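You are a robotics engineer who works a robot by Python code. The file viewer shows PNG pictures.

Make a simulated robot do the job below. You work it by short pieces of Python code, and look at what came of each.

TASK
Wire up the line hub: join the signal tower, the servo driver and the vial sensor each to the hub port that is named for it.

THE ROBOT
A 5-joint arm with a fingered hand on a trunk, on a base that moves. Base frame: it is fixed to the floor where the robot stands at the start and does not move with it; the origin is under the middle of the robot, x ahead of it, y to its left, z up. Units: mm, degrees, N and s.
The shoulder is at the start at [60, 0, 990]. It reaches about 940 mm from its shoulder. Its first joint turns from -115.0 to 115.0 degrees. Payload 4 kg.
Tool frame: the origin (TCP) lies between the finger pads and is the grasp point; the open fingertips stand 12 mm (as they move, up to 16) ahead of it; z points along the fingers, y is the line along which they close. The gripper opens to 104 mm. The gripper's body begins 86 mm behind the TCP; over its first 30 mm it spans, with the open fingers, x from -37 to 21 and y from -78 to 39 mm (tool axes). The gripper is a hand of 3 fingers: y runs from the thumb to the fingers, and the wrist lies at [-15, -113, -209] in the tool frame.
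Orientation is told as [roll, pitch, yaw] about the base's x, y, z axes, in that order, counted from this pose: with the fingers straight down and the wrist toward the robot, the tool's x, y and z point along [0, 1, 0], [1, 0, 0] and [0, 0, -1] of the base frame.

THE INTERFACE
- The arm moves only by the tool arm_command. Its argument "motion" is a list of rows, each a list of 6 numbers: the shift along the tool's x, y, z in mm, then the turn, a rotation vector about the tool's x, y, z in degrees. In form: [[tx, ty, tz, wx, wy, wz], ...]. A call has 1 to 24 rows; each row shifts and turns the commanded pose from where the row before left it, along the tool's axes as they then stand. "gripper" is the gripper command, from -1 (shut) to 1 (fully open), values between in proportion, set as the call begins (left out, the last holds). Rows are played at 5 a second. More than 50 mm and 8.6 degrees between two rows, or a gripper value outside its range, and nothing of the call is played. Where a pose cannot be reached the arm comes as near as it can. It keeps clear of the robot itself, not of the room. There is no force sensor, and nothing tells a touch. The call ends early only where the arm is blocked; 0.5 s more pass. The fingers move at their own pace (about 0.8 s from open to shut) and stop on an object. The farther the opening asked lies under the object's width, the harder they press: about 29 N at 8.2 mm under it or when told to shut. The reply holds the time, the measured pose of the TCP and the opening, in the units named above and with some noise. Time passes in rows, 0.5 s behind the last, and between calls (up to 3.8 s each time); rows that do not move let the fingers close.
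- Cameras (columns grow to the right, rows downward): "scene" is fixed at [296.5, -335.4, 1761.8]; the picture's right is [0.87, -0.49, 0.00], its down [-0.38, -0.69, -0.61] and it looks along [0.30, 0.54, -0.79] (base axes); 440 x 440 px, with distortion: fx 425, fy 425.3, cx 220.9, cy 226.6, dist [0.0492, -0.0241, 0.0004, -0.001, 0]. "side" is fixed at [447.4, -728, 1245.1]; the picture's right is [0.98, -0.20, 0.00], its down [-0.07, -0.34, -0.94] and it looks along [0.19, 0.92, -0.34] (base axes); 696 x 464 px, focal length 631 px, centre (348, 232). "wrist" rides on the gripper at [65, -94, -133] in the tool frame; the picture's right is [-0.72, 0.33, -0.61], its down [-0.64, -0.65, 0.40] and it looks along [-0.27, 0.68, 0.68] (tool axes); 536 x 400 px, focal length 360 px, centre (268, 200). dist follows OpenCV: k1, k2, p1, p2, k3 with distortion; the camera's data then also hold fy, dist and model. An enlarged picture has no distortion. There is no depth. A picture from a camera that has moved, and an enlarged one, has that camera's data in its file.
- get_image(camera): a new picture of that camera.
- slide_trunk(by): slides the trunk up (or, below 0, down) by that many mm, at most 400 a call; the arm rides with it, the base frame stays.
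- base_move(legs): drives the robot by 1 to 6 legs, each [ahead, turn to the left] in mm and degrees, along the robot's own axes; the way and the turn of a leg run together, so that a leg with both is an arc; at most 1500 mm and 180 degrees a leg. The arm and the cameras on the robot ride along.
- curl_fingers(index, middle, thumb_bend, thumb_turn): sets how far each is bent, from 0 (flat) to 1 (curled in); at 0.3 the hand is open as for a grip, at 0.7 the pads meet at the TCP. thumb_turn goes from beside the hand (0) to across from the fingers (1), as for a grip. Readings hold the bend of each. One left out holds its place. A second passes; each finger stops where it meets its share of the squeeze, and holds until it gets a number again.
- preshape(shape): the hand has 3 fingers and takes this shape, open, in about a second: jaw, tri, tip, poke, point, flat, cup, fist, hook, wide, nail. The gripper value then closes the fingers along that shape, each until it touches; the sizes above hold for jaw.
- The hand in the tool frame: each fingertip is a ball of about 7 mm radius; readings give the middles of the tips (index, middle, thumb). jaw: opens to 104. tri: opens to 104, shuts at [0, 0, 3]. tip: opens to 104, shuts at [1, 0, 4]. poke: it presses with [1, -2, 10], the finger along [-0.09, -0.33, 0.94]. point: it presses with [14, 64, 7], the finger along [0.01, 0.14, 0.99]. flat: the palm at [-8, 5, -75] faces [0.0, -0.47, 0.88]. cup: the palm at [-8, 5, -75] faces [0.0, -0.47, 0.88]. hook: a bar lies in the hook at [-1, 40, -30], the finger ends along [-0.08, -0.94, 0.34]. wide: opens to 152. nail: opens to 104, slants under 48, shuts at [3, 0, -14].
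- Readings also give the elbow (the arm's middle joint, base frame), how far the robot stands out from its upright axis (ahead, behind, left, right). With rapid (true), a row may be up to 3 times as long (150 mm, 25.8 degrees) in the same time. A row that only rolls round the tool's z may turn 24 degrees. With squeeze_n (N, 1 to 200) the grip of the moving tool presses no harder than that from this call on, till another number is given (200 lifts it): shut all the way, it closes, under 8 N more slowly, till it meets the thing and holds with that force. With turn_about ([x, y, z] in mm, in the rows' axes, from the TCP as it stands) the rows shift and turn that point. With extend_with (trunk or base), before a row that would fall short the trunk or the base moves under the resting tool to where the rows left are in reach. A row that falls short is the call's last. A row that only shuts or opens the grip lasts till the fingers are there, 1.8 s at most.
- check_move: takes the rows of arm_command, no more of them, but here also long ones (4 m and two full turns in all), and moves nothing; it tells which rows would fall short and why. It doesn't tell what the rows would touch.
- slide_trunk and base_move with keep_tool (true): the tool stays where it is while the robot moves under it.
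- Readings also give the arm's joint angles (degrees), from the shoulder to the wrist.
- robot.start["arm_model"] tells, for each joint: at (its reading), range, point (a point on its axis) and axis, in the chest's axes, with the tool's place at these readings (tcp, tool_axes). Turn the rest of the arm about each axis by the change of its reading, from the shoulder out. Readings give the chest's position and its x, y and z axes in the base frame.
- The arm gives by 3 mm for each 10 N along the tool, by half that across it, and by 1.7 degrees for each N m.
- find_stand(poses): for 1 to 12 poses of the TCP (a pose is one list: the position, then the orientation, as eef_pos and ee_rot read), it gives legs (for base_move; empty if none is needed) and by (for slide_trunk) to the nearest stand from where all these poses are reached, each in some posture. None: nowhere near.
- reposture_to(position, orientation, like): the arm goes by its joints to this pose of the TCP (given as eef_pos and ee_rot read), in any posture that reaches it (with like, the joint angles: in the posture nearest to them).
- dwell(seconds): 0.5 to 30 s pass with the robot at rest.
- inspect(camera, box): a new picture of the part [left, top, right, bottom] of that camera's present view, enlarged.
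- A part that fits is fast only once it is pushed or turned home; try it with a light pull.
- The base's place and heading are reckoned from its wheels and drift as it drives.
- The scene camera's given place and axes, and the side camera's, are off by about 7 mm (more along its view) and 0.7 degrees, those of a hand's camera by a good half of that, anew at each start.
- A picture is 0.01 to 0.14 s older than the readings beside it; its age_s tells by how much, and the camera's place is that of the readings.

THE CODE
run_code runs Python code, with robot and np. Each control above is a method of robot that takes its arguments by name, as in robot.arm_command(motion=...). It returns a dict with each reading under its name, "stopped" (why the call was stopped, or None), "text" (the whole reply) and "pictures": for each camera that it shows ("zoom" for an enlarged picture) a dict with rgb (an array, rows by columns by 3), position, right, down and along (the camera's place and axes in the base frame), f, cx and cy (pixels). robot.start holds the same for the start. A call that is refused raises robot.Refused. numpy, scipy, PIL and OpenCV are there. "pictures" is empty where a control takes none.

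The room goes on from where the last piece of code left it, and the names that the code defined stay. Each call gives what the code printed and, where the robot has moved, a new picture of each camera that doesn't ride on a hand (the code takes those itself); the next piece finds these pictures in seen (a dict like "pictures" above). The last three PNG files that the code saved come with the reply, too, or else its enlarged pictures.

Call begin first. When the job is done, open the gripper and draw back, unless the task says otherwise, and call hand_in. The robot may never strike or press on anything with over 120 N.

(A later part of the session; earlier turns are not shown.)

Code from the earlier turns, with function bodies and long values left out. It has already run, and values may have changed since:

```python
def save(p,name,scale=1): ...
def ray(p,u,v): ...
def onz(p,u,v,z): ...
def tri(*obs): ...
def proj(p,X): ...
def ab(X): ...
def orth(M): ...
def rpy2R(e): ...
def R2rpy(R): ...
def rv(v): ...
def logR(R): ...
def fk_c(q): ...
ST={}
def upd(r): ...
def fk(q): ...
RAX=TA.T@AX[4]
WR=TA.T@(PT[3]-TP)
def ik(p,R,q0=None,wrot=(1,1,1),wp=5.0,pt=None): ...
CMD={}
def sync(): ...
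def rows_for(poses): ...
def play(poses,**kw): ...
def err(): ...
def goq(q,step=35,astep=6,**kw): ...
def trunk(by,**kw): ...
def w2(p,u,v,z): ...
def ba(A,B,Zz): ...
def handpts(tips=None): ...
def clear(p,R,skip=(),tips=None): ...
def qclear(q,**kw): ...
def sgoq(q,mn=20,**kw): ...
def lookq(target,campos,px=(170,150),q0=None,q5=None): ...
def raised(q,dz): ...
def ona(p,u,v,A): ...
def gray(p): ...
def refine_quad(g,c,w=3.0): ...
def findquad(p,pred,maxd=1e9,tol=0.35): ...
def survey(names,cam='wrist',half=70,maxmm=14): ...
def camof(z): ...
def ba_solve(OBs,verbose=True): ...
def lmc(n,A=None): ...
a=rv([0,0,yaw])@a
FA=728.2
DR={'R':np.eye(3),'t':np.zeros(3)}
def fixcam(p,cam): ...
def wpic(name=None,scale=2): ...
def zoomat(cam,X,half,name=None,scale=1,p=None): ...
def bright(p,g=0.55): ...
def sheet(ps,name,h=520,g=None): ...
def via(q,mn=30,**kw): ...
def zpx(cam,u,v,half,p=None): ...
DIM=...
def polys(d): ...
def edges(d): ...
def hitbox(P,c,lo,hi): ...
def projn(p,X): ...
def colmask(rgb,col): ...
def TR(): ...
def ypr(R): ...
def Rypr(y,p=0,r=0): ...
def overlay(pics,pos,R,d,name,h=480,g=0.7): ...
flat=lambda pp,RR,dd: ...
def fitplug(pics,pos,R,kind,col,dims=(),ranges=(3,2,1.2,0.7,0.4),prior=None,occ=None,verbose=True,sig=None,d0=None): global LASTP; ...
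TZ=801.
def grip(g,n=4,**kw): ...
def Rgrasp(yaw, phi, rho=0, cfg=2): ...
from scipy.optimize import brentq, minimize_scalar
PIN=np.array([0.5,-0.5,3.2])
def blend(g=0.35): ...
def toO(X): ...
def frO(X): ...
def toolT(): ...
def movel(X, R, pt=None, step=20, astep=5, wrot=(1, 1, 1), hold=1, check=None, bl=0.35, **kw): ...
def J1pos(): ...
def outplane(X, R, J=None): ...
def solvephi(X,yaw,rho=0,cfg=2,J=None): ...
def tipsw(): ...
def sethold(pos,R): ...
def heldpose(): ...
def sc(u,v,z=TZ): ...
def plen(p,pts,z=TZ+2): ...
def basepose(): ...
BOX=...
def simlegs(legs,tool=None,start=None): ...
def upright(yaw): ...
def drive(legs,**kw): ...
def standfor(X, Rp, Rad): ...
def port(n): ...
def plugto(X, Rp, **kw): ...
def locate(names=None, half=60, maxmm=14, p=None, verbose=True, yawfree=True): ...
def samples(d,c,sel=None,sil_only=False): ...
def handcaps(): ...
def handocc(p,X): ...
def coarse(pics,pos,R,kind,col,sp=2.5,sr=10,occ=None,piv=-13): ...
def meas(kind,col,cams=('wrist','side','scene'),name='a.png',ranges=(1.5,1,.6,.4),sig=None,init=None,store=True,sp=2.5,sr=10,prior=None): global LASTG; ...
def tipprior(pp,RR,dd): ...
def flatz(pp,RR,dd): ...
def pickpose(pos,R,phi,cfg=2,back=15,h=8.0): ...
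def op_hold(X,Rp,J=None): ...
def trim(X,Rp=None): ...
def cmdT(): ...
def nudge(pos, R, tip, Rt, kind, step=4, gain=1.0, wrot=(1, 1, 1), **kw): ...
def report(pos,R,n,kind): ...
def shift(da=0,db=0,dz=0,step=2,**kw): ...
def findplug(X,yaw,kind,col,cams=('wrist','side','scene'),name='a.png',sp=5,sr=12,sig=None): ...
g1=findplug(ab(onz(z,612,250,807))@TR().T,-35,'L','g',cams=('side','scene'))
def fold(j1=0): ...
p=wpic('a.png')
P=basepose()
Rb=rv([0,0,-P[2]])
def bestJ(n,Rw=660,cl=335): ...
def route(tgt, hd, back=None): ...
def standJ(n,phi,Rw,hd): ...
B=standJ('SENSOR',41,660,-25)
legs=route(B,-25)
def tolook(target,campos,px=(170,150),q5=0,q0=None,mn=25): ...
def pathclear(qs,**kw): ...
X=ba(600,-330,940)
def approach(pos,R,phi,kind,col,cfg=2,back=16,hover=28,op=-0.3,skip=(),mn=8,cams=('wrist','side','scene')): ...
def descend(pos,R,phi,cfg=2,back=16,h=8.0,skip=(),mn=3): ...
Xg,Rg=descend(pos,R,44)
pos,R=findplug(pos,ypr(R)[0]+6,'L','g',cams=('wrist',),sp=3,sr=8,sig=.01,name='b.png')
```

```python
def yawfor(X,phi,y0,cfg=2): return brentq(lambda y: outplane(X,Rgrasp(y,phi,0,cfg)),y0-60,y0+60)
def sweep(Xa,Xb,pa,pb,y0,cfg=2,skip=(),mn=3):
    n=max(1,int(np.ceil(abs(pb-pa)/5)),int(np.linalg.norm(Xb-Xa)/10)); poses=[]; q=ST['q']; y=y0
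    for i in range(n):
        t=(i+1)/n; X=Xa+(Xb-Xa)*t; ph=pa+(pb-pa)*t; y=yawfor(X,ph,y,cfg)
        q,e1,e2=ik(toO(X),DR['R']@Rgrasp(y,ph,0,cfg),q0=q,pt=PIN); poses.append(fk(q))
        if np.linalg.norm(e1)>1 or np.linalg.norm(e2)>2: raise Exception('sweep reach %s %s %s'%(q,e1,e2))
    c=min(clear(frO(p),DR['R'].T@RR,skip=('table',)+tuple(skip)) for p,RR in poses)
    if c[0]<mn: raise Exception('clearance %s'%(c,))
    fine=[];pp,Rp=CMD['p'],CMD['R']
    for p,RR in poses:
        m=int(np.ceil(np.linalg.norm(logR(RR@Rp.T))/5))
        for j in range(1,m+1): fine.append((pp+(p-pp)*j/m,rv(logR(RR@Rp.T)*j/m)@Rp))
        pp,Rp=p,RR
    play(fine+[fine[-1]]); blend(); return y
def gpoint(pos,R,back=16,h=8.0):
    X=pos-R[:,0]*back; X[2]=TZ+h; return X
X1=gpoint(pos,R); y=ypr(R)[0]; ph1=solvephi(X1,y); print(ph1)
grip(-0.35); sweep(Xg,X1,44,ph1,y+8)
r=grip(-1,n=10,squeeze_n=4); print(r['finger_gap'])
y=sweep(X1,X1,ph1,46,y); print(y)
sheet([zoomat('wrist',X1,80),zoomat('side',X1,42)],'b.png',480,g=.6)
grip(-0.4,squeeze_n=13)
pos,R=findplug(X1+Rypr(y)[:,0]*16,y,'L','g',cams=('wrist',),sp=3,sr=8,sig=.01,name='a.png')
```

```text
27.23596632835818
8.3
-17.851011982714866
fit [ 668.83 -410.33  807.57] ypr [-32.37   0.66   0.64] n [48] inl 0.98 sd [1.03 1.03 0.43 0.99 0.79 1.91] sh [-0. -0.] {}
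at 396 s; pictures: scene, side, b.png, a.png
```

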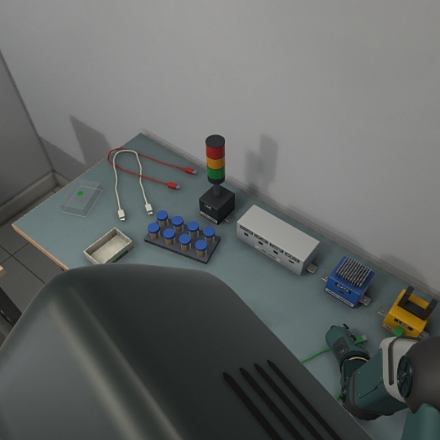

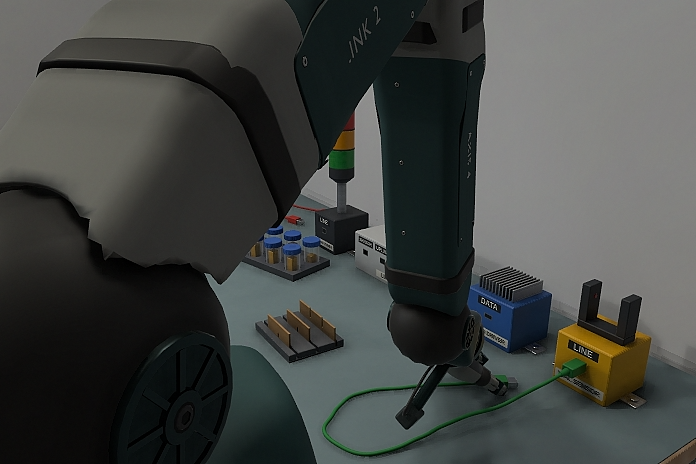

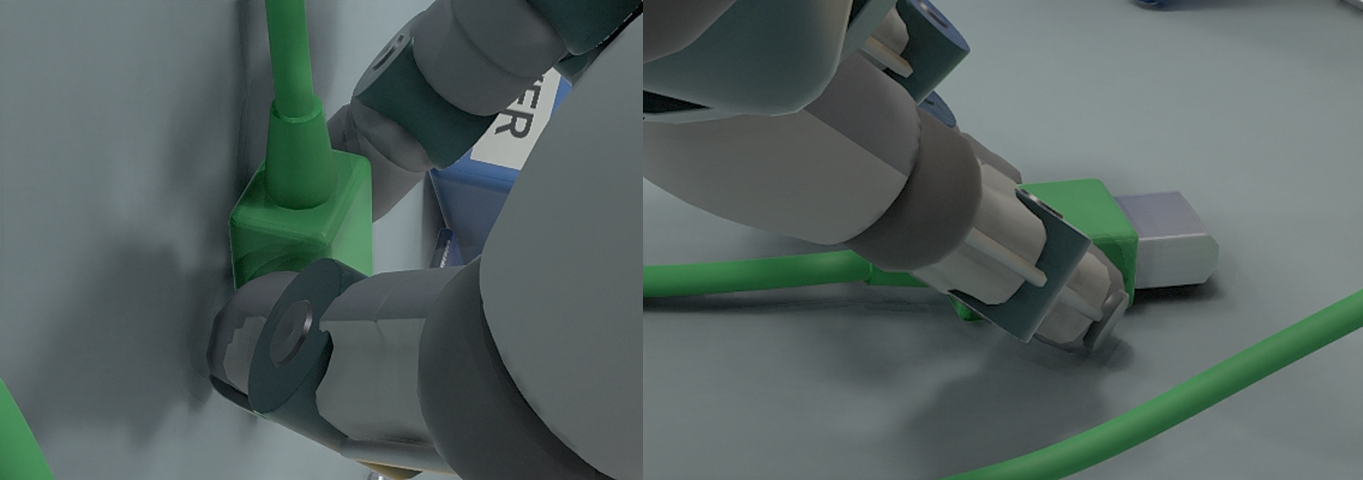

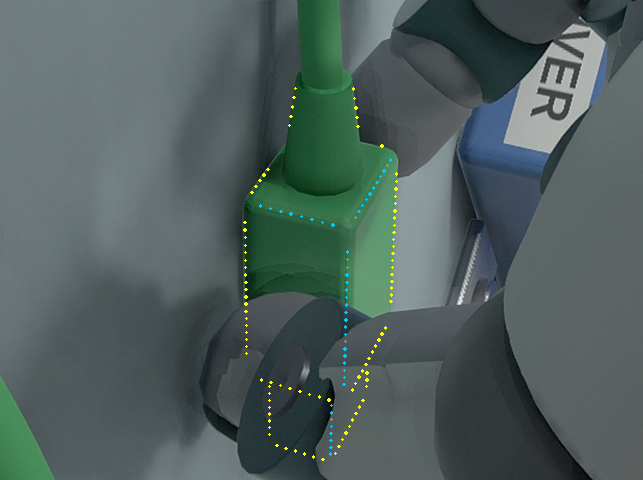

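```python
X1=gpoint(pos,R); y=ypr(R)[0]; ph1=solvephi(X1,y); print(ph1)
sweep(toolT()[0]+toolT()[1]@PIN,X1,46,ph1,y+8); sethold(pos,R)
r=grip(-1,n=8,squeeze_n=13); print(r['finger_gap'])
movel(X1+[0,0,20],Rgrasp(y,ph1),step=7)
X2=X1+ba(-15,25,20)
y=sweep(X1+[0,0,20],X2,ph1,49,y); print(y)
pos,R=meas('L','g',name='b.png',prior=tipprior)
```

```text
26.572941377316344
6.5
-13.639215285594764
fit [ 654.99 -381.49  831.22] ypr [-17.6  -21.11  -0.47] n [55, 77, 93] inl 0.92 sd [0.39 0.39 0.51 0.83 0.58 0.52] sh [-0.12 -0.75  0.01 -0.03  0.15  0.05] {}
 in hand [-12.9   -1.99  12.16] tilt [ -2.76 -28.15  -2.2 ] tips in plug [-15.81  12.76   0.59 -14.25 -13.33   1.09]
at 404 s; pictures: scene, side, b.png
```

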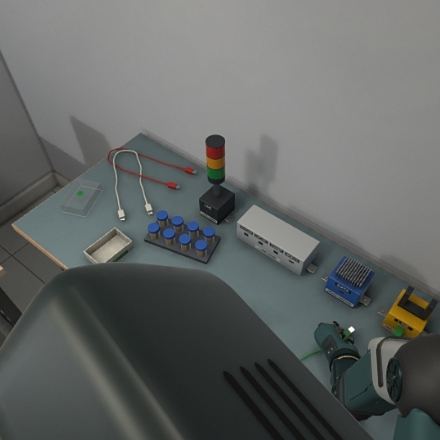

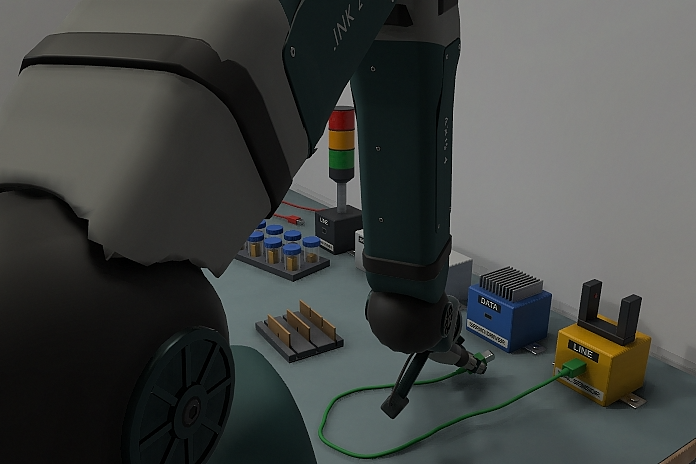

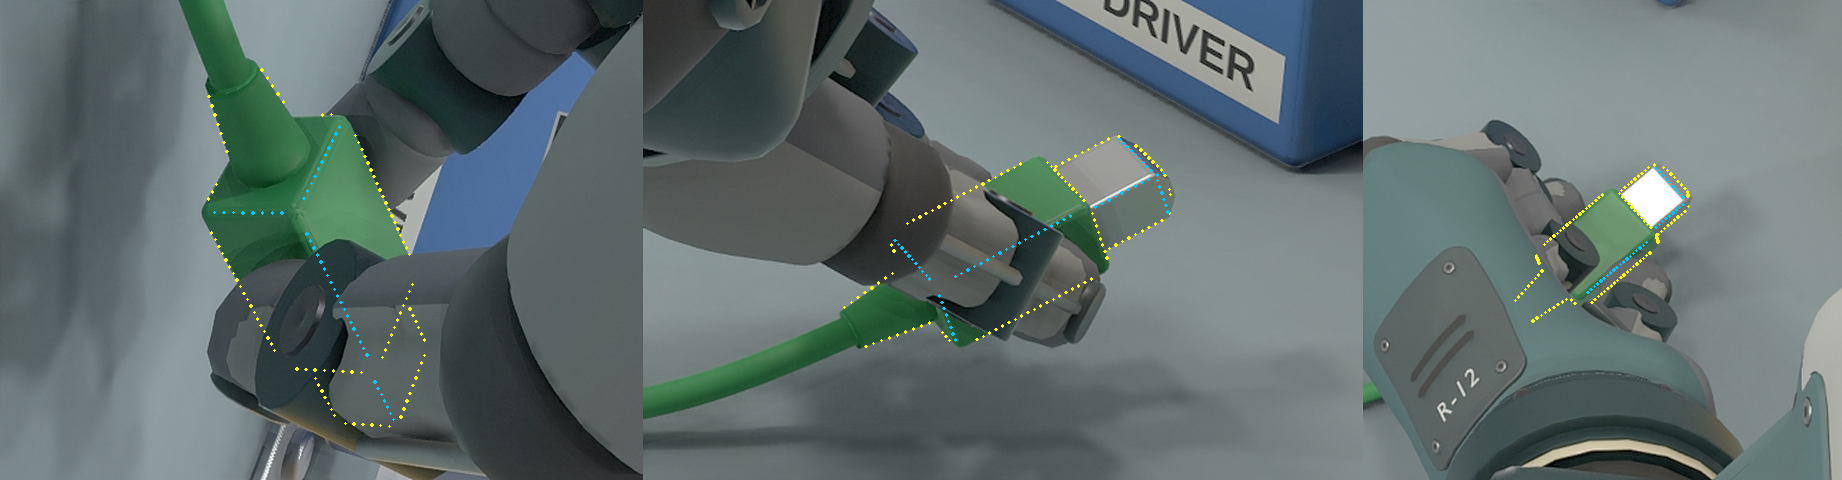

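```python
X3=X2.copy(); X3[2]=TZ+12
movel(X3,Rgrasp(y,49),step=5)
grip(-0.4,n=5)
pos,R=findplug(X3+Rypr(y)[:,0]*15,y-3,'L','g',sp=3,sr=8,name='a.png')
print(solvephi(gpoint(pos,R),ypr(R)[0]))
```

```text
fit [ 656.15 -385.6   807.35] ypr [-29.96  -0.02   0.25] n [87, 58, 117] inl 0.98 sd [0.35 0.37 0.36 0.45 0.27 0.32] sh [ 0.47 -0.29  0.05  0.15 -0.02 -0.02] {}
26.184407308085557
at 407 s; pictures: scene, side, a.png
```

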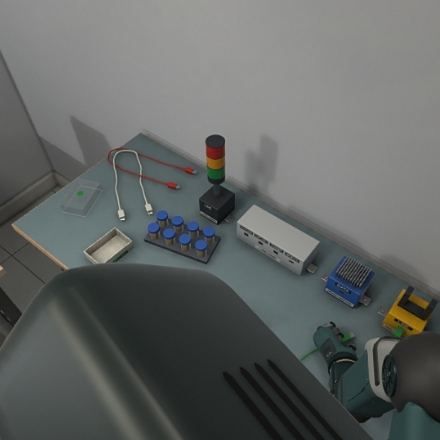

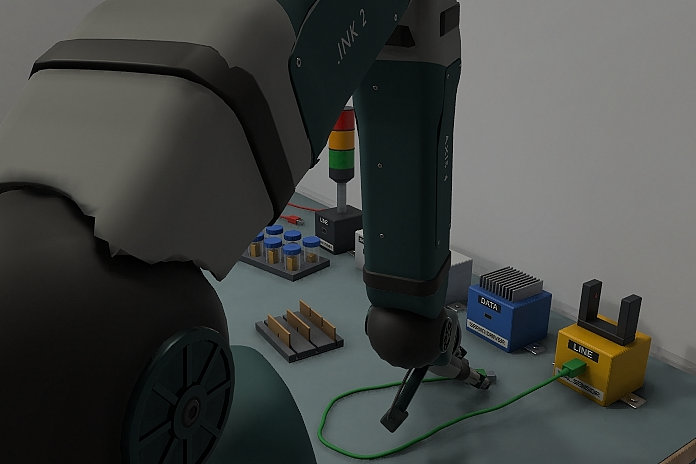

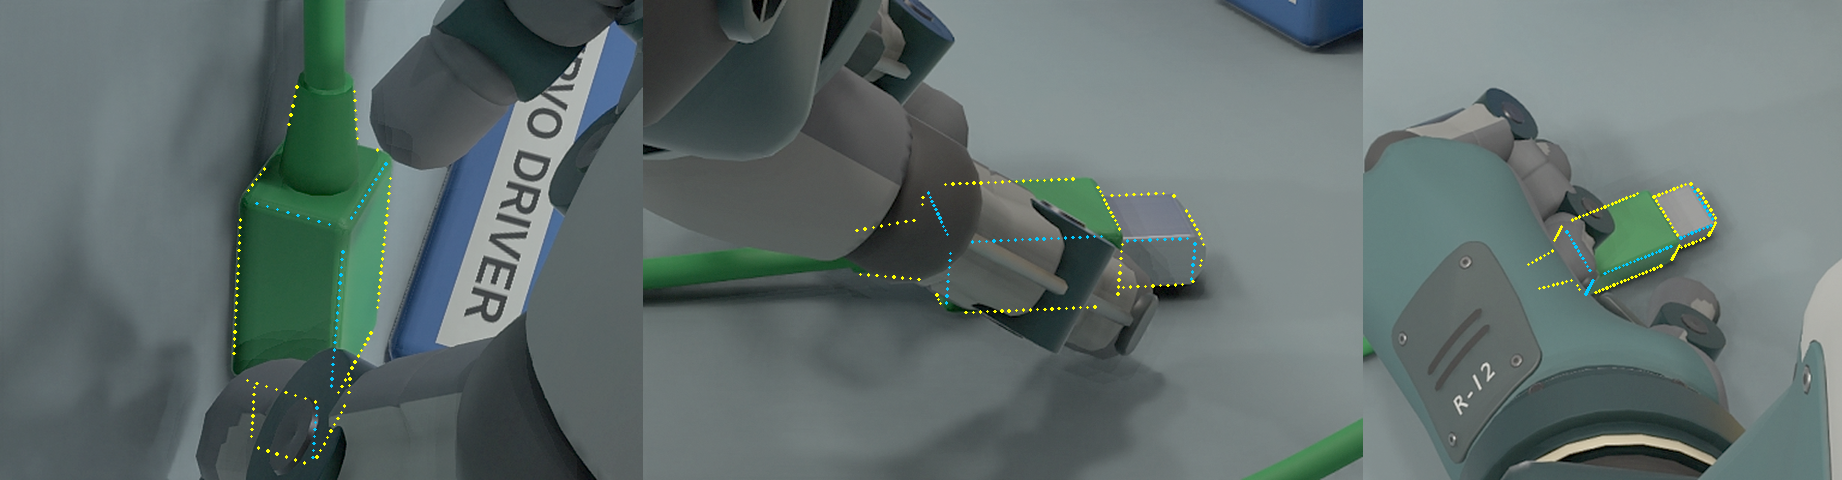

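```python
g1=(pos,R)
shift(0,0,70,step=20)
def trimpick(pos,R,phi,cfg=2):
    P=basepose(); J=frO(J1pos()); d=ba(np.cos(np.radians(P[2])),np.sin(np.radians(P[2])),0); X=gpoint(pos,R); Rg=Rgrasp(ypr(R)[0],phi,0,cfg)
    return brentq(lambda s: outplane(X,Rg,J+d*s),-400,400)
s=trimpick(*g1,42); print(s); simlegs([(s,0)])
X=ba(620,-370,930); movel(X,Rgrasp(-25,solvephi(X,-25)),check=(20,()))
drive([(s,0)])
X=ba(600,-330,940); movel(X,Rgrasp(-20,solvephi(X,-20)),check=(20,())); locate()
pos,R=approach(*g1,42,'L','g')
ph=solvephi(gpoint(pos,R),ypr(R)[0]); print(ph)
Xg,Rg=descend(pos,R,ph)
r=grip(-1,n=8,squeeze_n=13); print(r['finger_gap'],r['fingertips'])
movel(Xg+[0,0,40],Rg,step=8); upd(robot.dwell(seconds=2))
pos,R=meas('L','g',name='b.png',prior=tipprior)
```

```text
-176.71400567862918
end [ -70.95 -545.29  -24.93] min dist {'tabletop': 283, 'legR': 337} 
stopped None [] base [ -65.09 -550.51  -24.83] q [-56.6  29.1 121.7 -16.9 -43.6] tool [ 461.76 -298.29  931.5 ]
locate ['pSENSOR', 'pUPLINK', 'pTOWER', 'pSERVO', 'lSENSOR', 'lUPLINK', 'lTOWER', 'lSERVO', 'pservo'] shift [ 0.18 -0.04  0.17] yaw -0.02 res [0.28 0.25 0.3  1.08 0.07 0.17 0.15 0.2  0.95]
skew 0.3
fit [ 656.57 -385.85  807.42] ypr [-30.26  -0.05  -0.22] n [145] inl 0.99 sd [0.62 0.27 0.32 0.68 0.36 0.42] sh [-0. -0.] {}
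41.13201516911651
skew 0.0
tips [ 654.84 -356.31  809.37  628.36 -399.91  810.1 ] (array([-0.9, -0.1,  0.4]), array([-0.1,  0. ,  0. ]))
9.9 [[0.5, 10.3, 4.4], [-8.9, -2.8, -58.3], [0.2, -14.7, 3.4]]
fit [ 654.74 -386.52  845.7 ] ypr [-32.75   0.95   1.56] n [50, 88, 58] inl 0.98 sd [0.38 0.38 0.51 0.75 0.38 0.55] sh [ 0.54 -0.78  0.06  0.09  0.01 -0.03] {}
 in hand [-7.6  -2.62 15.52] tilt [ -3.88 -41.96   2.14] tips in plug [-13.99  12.41   2.49 -14.48 -11.73   2.74]
at 426 s; pictures: scene, side, a.png, b.png
```

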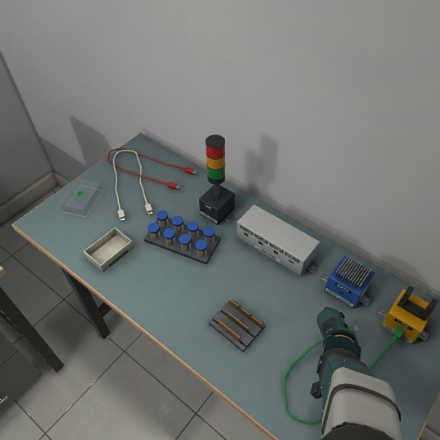

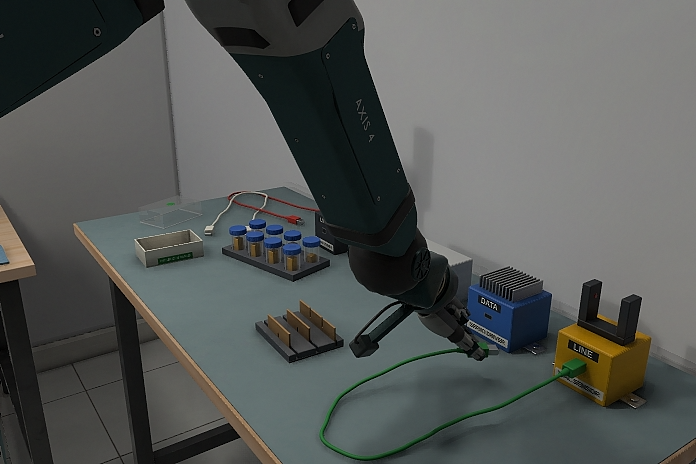

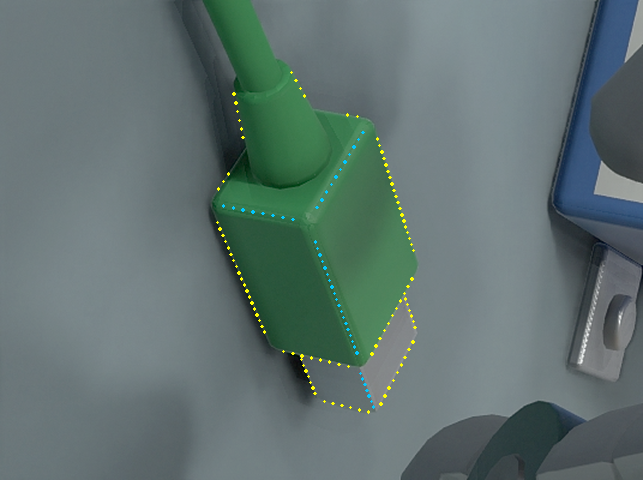

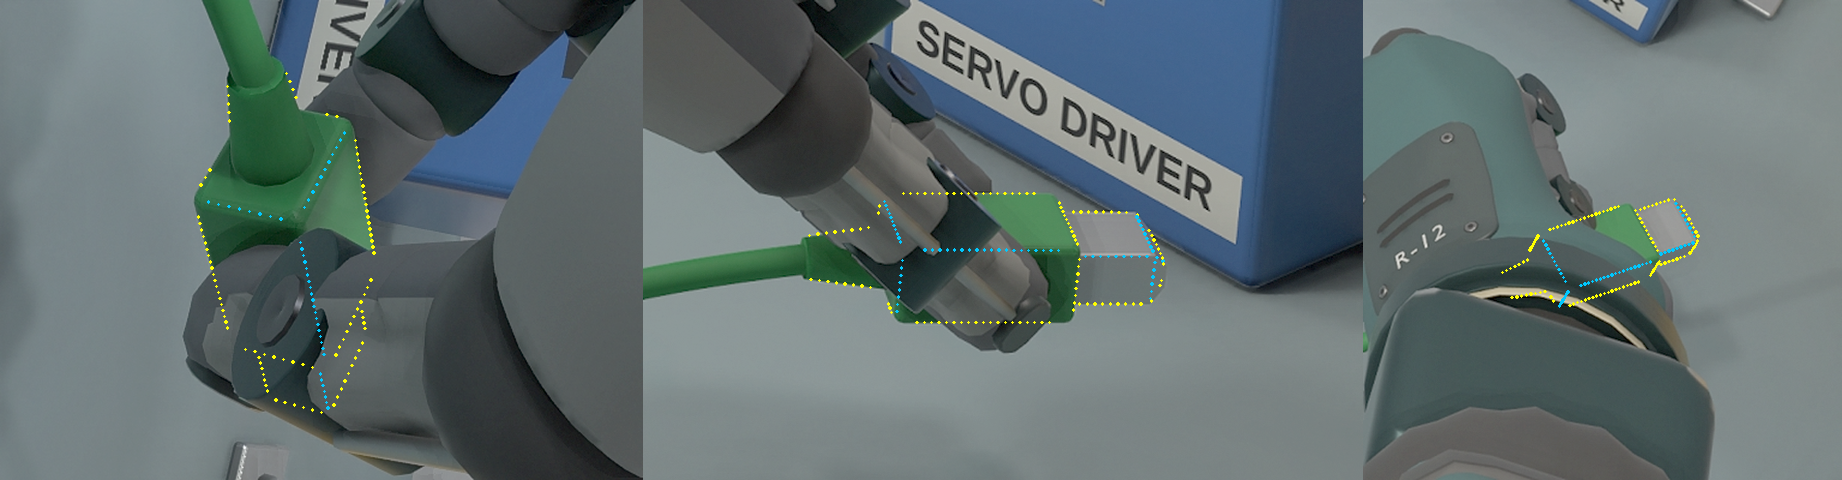

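```python
plugto(ba(640,-340,880),Rypr(-25),check=(10,()))
for Rad in(660,): standfor(port('SENSOR')-a*7,Rypr(0),Rad)
r=drive([(180,0)],keep_tool=True)
```

```text
gamma 50.0 J1 [ 157.27 -649.35] wrist [ 581.1  -143.42 1016.16]
stopped None ['cut short: leg 1'] base [ -53.42 -555.7   -24.91] q [-48.5  48.6  98.3 -19.1 -58.6] tool [ 625.39 -333.79  884.1 ]
at 428 s; pictures: scene, side
```

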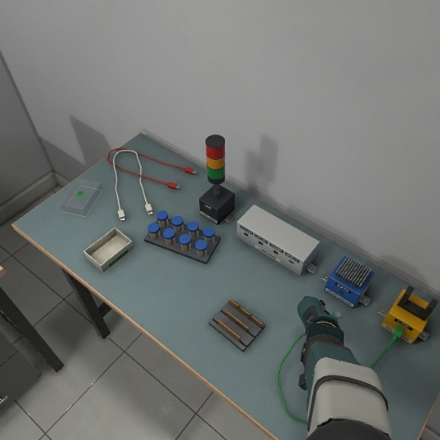

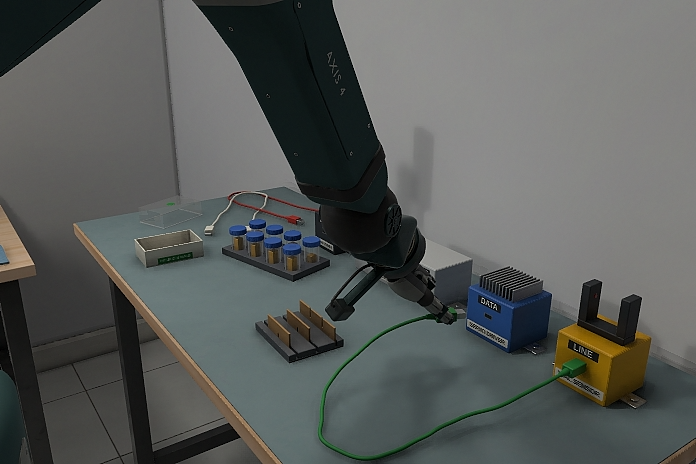

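```python
def flatyaw(X,y0):
    return brentq(lambda y: op_hold(X,Rypr(y)),y0-50,y0+50)
def carry(X,y0=0,**kw):
    y=flatyaw(X,y0); plugto(X,Rypr(y),**kw); return y
def creep(s,X,y0=0,stp=45):
    n=int(np.ceil(abs(s)/stp))
    for i in range(n):
        P=basepose(); d=ba(np.cos(np.radians(P[2])),np.sin(np.radians(P[2])),0)
        y0=carry(X-d*s/n/2,y0,check=(10,()))
        r=upd(robot.base_move(legs=[[float(s/n),0.]])); sync()
        if r['stopped']: print(r['text'])
    print('base',basepose())
s=trim(port('SENSOR')-a*7); simlegs([(s,0)])
s=min(s,165)
creep(s,ba(630,-330,885),-20)
carry(ba(670,-260,880),-10,check=(10,()))
locate(); pos,R=meas('L','g',prior=tipprior); print(op_hold(port('SENSOR')-a*7,Rypr(0)))
```

```text
out of plane now 10.2, ahead by 168
end [  99.08 -626.51  -24.91] min dist {'tabletop': 269, 'legR': 323} 
base [ 100.25 -626.76  -24.91]
locate ['pSENSOR', 'pUPLINK', 'pTOWER', 'pSERVO', 'lSENSOR', 'lUPLINK', 'ptower'] shift [ 1.66 -1.35  0.47] yaw -0.12 res [0.25 0.13 0.34 1.16 0.2  0.29 0.39]
fit [ 673.23 -257.41  881.33] ypr [-7.58 -1.21 -3.7 ] n [46, 73] inl 0.94 sd [0.54 0.81 0.55 1.02 0.38 0.79] sh [-0.3  -0.17  0.02 -0.05] {}
 in hand [-9.87 -1.82 17.04] tilt [  1.87 -40.86  -3.05] tips in plug [-16.14  11.97   3.25 -17.09 -11.95   3.13]
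0.6344628655941078
at 438 s; pictures: scene, side, a.png
```

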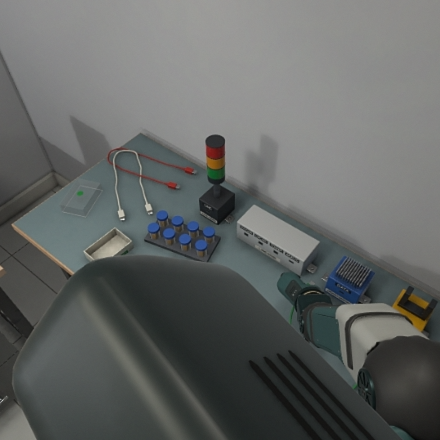

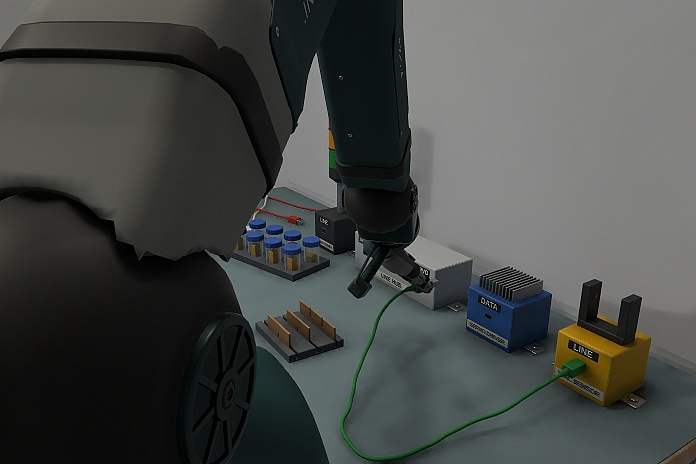

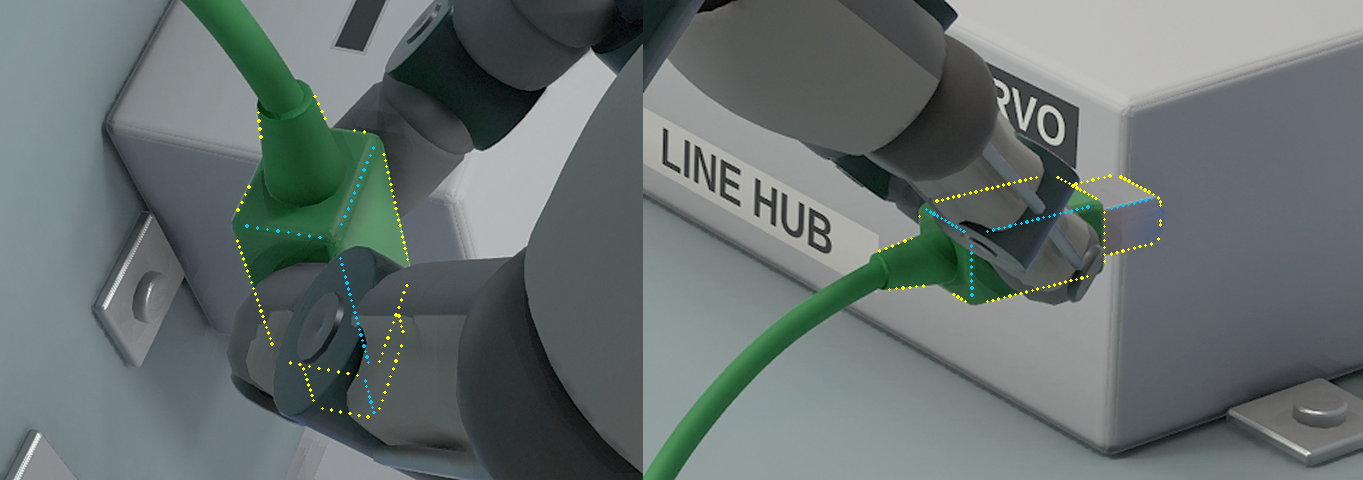

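```python
carry(ba(690,-150,885),-5,check=(8,()),step=12); zoomat('side',ba(580,-230,820),130,'b.png')
carry(ba(690,-40,865),0,check=(8,()),step=12); print(ST['q'])
locate(); zoomat('side',ba(580,-230,820),130,'c.png')
pos,R=meas('L','g',prior=tipprior); report(pos,R,'SENSOR','L')
```

```text
[-75.8  68.2  60.1  -3.1 -53.3]
locate ['ptower'] shift [-1.89 -2.21 -0.14] yaw -0.12 res [0.2]
fit [690.44 -37.24 867.51] ypr [-1.17 -5.85  2.86] n [50, 84] inl 0.94 sd [0.47 0.86 0.52 1.1  0.39 0.66] sh [-0.45 -0.71  0.07 -0.1 ] {}
 in hand [-8.64 -2.47 13.95] tilt [ -2.04 -34.95   0.17] tips in plug [-13.39  12.33   2.56 -12.62 -11.86   3.92]
  tip-port (a,b,z) [-24.63  -6.25  27.73]  face gap 37.8 ypr [-1.17 -5.85  2.86]
at 448 s; pictures: scene, side, b.png, c.png, a.png
```

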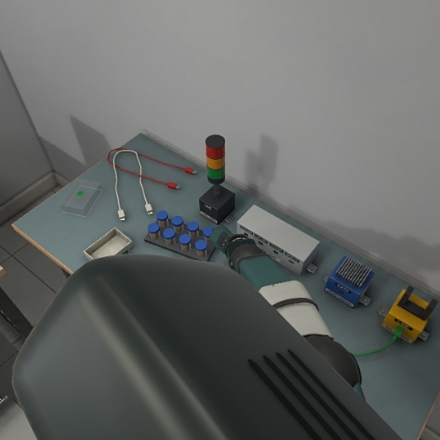

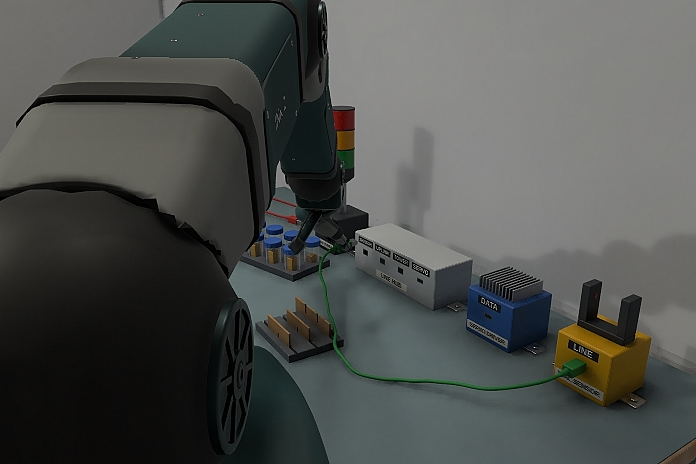

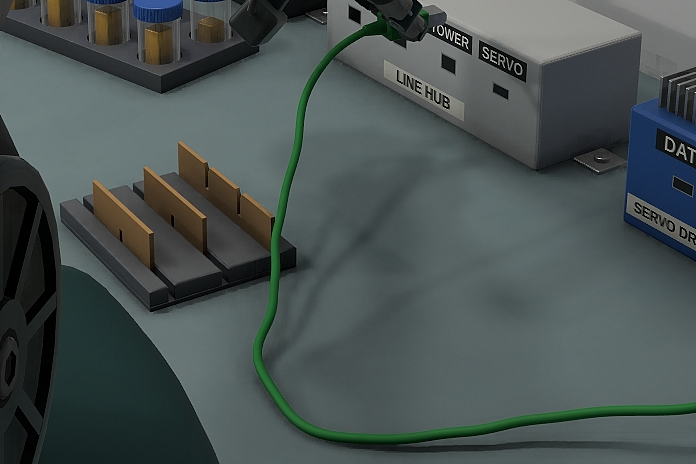

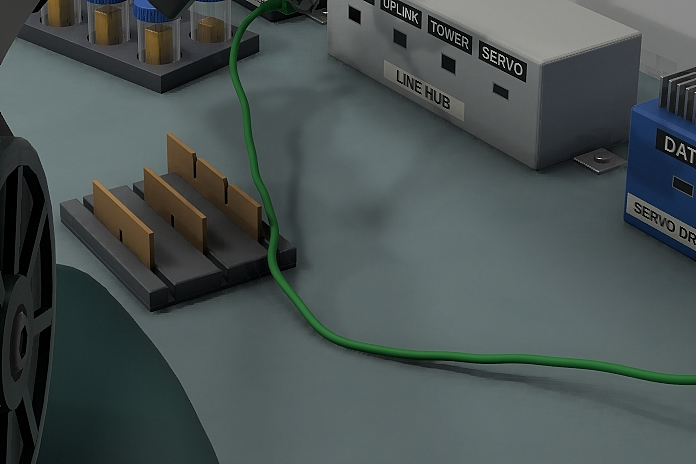

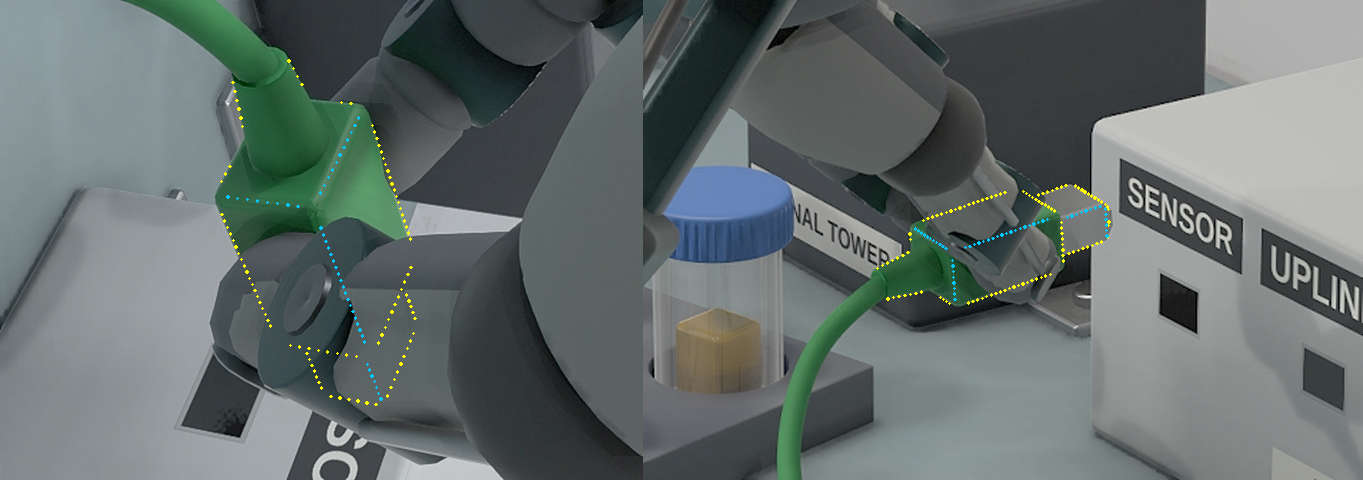

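```python
def lineup(n,kind,col,pos,R,gap=4,it=3,tol=0.8,**kw):
    for i in range(it):
        e=nudge(pos,R,port(n)-a*(gap+(4 if i==0 else 0)),Rypr(0),kind,step=8); print('resid',TR().T@e)
        pos,R=meas(kind,col,sr=4,sp=1.5,**kw); report(pos,R,n,kind)
        d=ab(pos+R[:,0]*DIM[kind]['Ln'])-ab(port(n))
        if i>0 and np.abs(d[1:]).max()<tol: break
    return pos,R
pos,R=lineup('SENSOR','L','g',pos,R,prior=tipprior)
zoomat('side',ba(580,-230,820),130,'c.png'); print(ST['q'],ST['tips'].ravel())
```

```text
resid [-1.36 -1.59 -2.28]
fit [706.46 -31.86 840.32] ypr [-3.21 -2.76 -1.58] n [37, 87] inl 0.96 sd [0.5  0.87 0.55 1.1  0.6  1.28] sh [ 0.2  -0.83  0.12  0.02] {}
 in hand [-8.41 -2.75 14.86] tilt [ -2.44 -33.82  -0.49] tips in plug [-13.83  12.39   3.82 -14.5  -12.18   4.22]
  tip-port (a,b,z) [-8.58 -1.34 -0.17]  face gap 21.7 ypr [-3.21 -2.76 -1.58]
resid [-2.07 -2.4  -3.4 ]
fit [713.4  -27.48 842.01] ypr [  6.18  -5.12 -10.9 ] n [52, 83] inl 0.96 sd [0.47 0.83 0.51 1.01 0.37 0.72] sh [-0.82 -0.    0.03 -0.12] {}
 in hand [-11.92   0.63  15.42] tilt [ 11.47 -29.6   -9.58] tips in plug [-15.2   13.04   4.23 -17.32 -13.43   3.26]
  tip-port (a,b,z) [-1.73  5.19  2.06]  face gap 14.8 ypr [  6.18  -5.12 -10.9 ]
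resid [-1.25 -1.43 -2.39]
fit [710.09 -31.78 840.69] ypr [-7.07 -1.33  2.17] n [51, 84] inl 0.92 sd [0.47 0.82 0.53 1.04 0.52 0.94] sh [ 0.4  -0.84  0.1   0.07] {}
 in hand [-9.78 -1.57 13.4 ] tilt [  4.51 -30.3   -5.67] tips in plug [-13.34  12.54   4.26 -14.82 -12.25   2.27]
  tip-port (a,b,z) [-5.01 -2.15 -0.13]  face gap 18.1 ypr [-7.07 -1.33  2.17]
[-74.5  76.   47.1   3.7 -40.6] [  0.4  10.9   3.7  -8.9  -2.8 -58.3   1.  -14.    3.2]
at 465 s; pictures: scene, side, a.png, c.png
```

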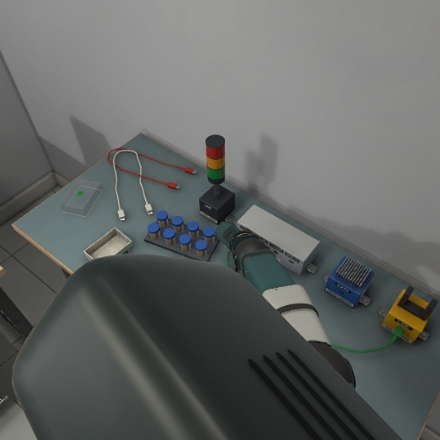

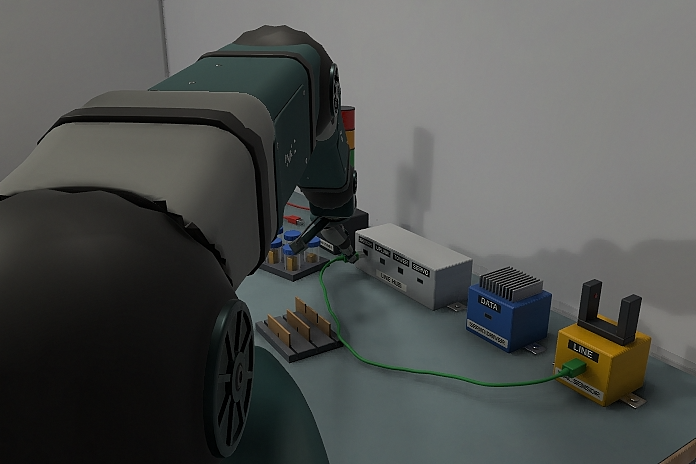

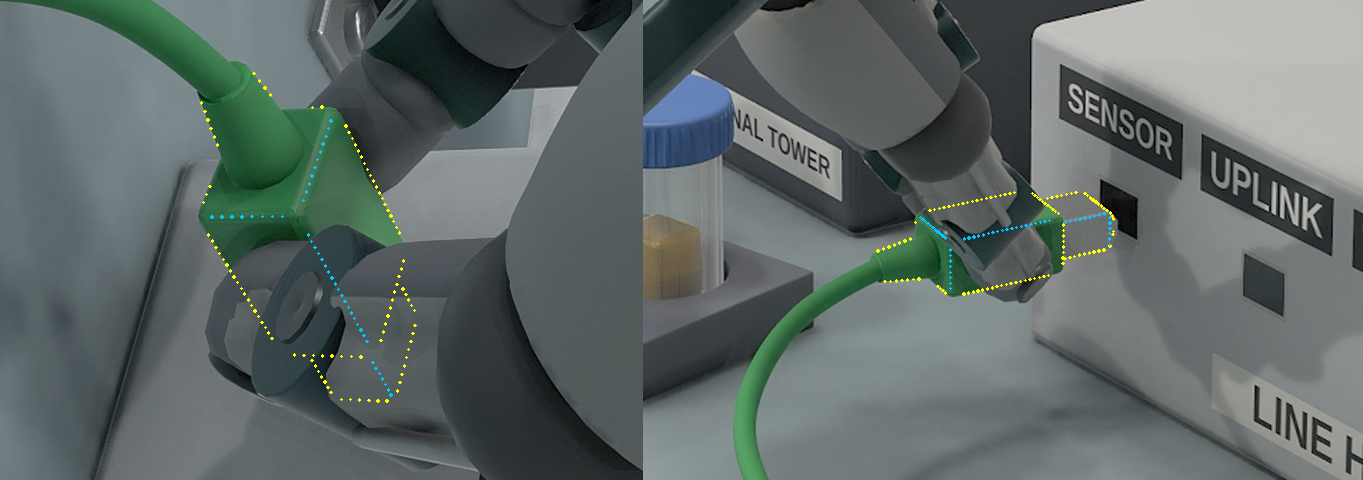

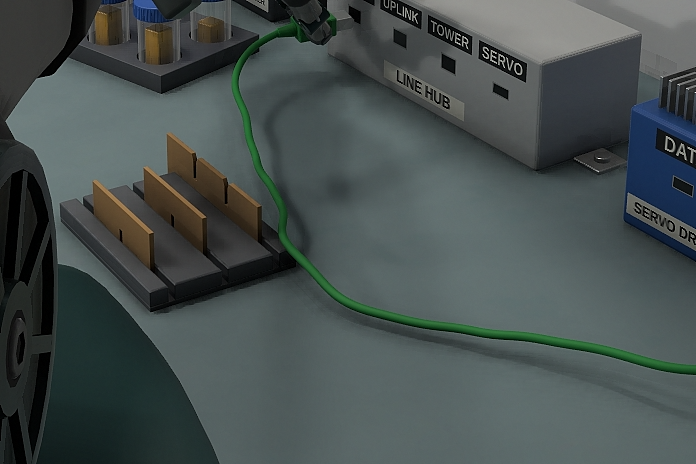

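```python
for i in range(2):
    e=nudge(pos,R,port('SENSOR')-a*3,Rypr(0),'L',gain=0.6); print('resid',TR().T@e)
    pos,R=meas('L','g',sr=4,sp=1.5,prior=tipprior); report(pos,R,'SENSOR','L')
    d=ab(pos+R[:,0]*13.2)-ab(port('SENSOR'))
    if np.abs(d[1:]).max()<1.0 and np.abs(ypr(R)).max()<5: break
```

```text
resid [-1.35 -1.54 -2.44]
fit [712.37 -30.11 840.  ] ypr [-6.11 -4.68  0.58] n [30, 83] inl 0.92 sd [0.48 0.89 0.56 1.22 0.51 0.96] sh [-0.92  0.91 -0.09 -0.14] {}
 in hand [-11.92  -1.23  13.9 ] tilt [  3.26 -27.74  -4.57] tips in plug [-15.42  12.17   4.12 -16.68 -12.66   2.52]
  tip-port (a,b,z) [-2.75 -0.26 -0.05]  face gap 15.8 ypr [-6.11 -4.68  0.58]
resid [-1.79 -2.05 -3.03]
fit [711.27 -30.64 840.8 ] ypr [-4.4  -4.17 -2.3 ] n [45, 97] inl 0.87 sd [0.48 0.8  0.52 1.15 0.43 0.83] sh [-1.05  0.43 -0.   -0.15] {}
 in hand [-10.71  -1.02  12.67] tilt [  4.67 -27.34  -5.46] tips in plug [-13.55  12.15   3.84 -14.32 -12.79   2.26]
  tip-port (a,b,z) [-3.8  -0.4   0.63]  face gap 16.9 ypr [-4.4  -4.17 -2.3 ]
at 469 s; pictures: scene, side, a.png
```

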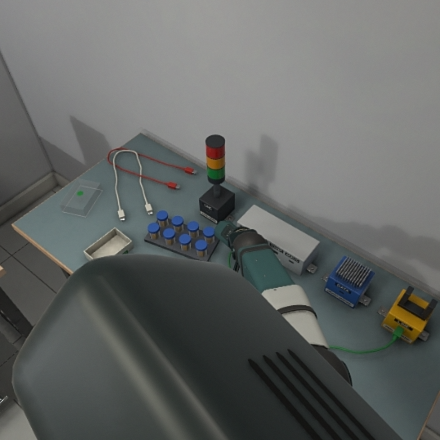

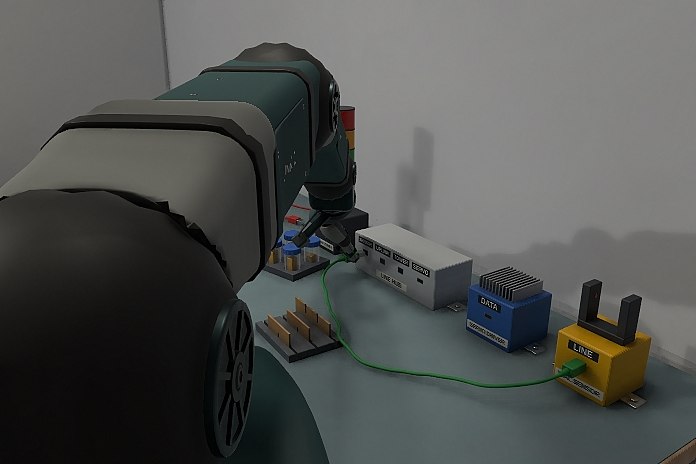

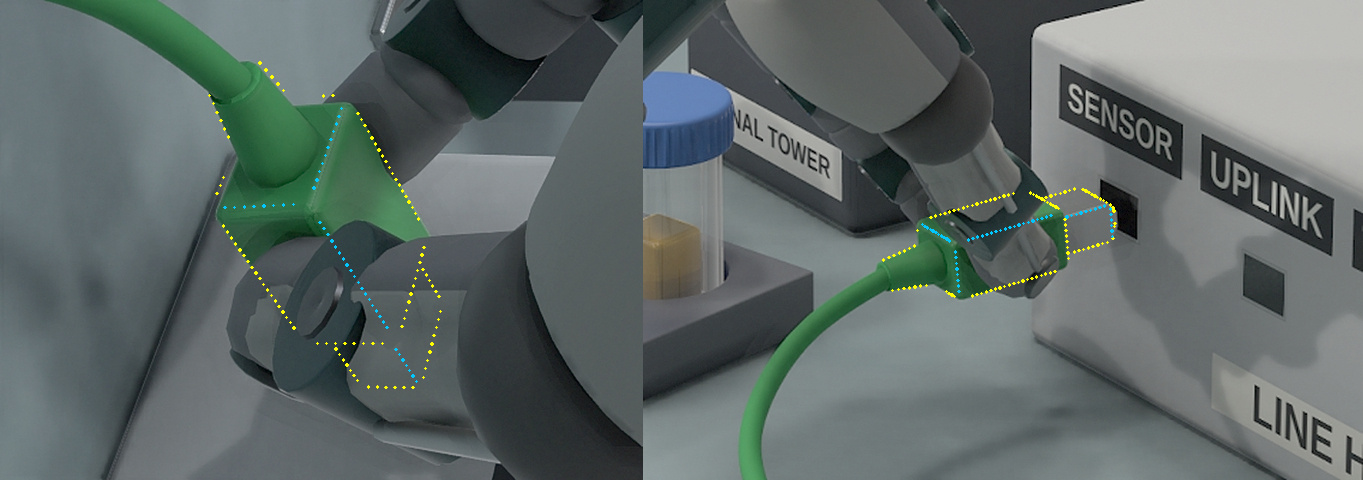

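```python
def seatstep(n,kind,col,pos,R,adv,name='a.png',g=0.8,**kw):
    d=DIM[kind]; depth=(pos+R[:,0]*d['Ln'])@a-FA
    ref=pos+R[:,0]*d['Ln'] if depth<1.5 else pos-R[:,0]*15
    e=ab(ref)-ab(port(n)); shift(adv,-g*np.clip(e[1],-2.5,2.5),-g*np.clip(e[2],-2.5,2.5))
    pos,R=meas(kind,col,sr=3,sp=1.5,name=name,**kw); report(pos,R,n,kind); print('  err',TR().T@err()[0],'tips',ST['tips'][[0,2]].ravel())
    return pos,R
pos,R=seatstep('SENSOR','L','g',pos,R,7,prior=tipprior)
pos,R=seatstep('SENSOR','L','g',pos,R,3,name='b.png',prior=tipprior)
```

```text
fit [717.94 -29.26 840.97] ypr [-4.42 -3.91 -0.63] n [46, 93] inl 0.94 sd [0.47 0.79 0.52 1.21 0.38 0.73] sh [-0.81 -0.27  0.07 -0.12] {}
 in hand [-11.51  -1.22  13.38] tilt [  3.85 -27.92  -3.5 ] tips in plug [-14.58  12.52   3.61 -16.15 -12.63   2.73]
  tip-port (a,b,z) [2.87 0.97 0.74]  face gap 10.3 ypr [-4.42 -3.91 -0.63]
  err [-0.9  0.7  0.2] tips [  0.4  10.9   3.7   0.7 -14.3   3. ]
fit [718.31 -28.82 841.14] ypr [-3.96 -2.26 -0.04] n [43, 95] inl 0.94 sd [0.47 0.8  0.52 1.23 0.37 0.73] sh [-0.89  0.41 -0.   -0.12] {}
 in hand [-10.5   -0.6   12.71] tilt [  4.07 -29.61  -2.8 ] tips in plug [-13.88  12.5    1.84 -15.17 -13.11   2.32]
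  tip-port (a,b,z) [3.27 1.52 0.53]  face gap 9.9 ypr [-3.96 -2.26 -0.04]
  err [-2.36  2.4  -0.6 ] tips [  1.4  11.3   4.4   0.7 -14.3   3. ]
at 472 s; pictures: scene, side, a.png, b.png
```

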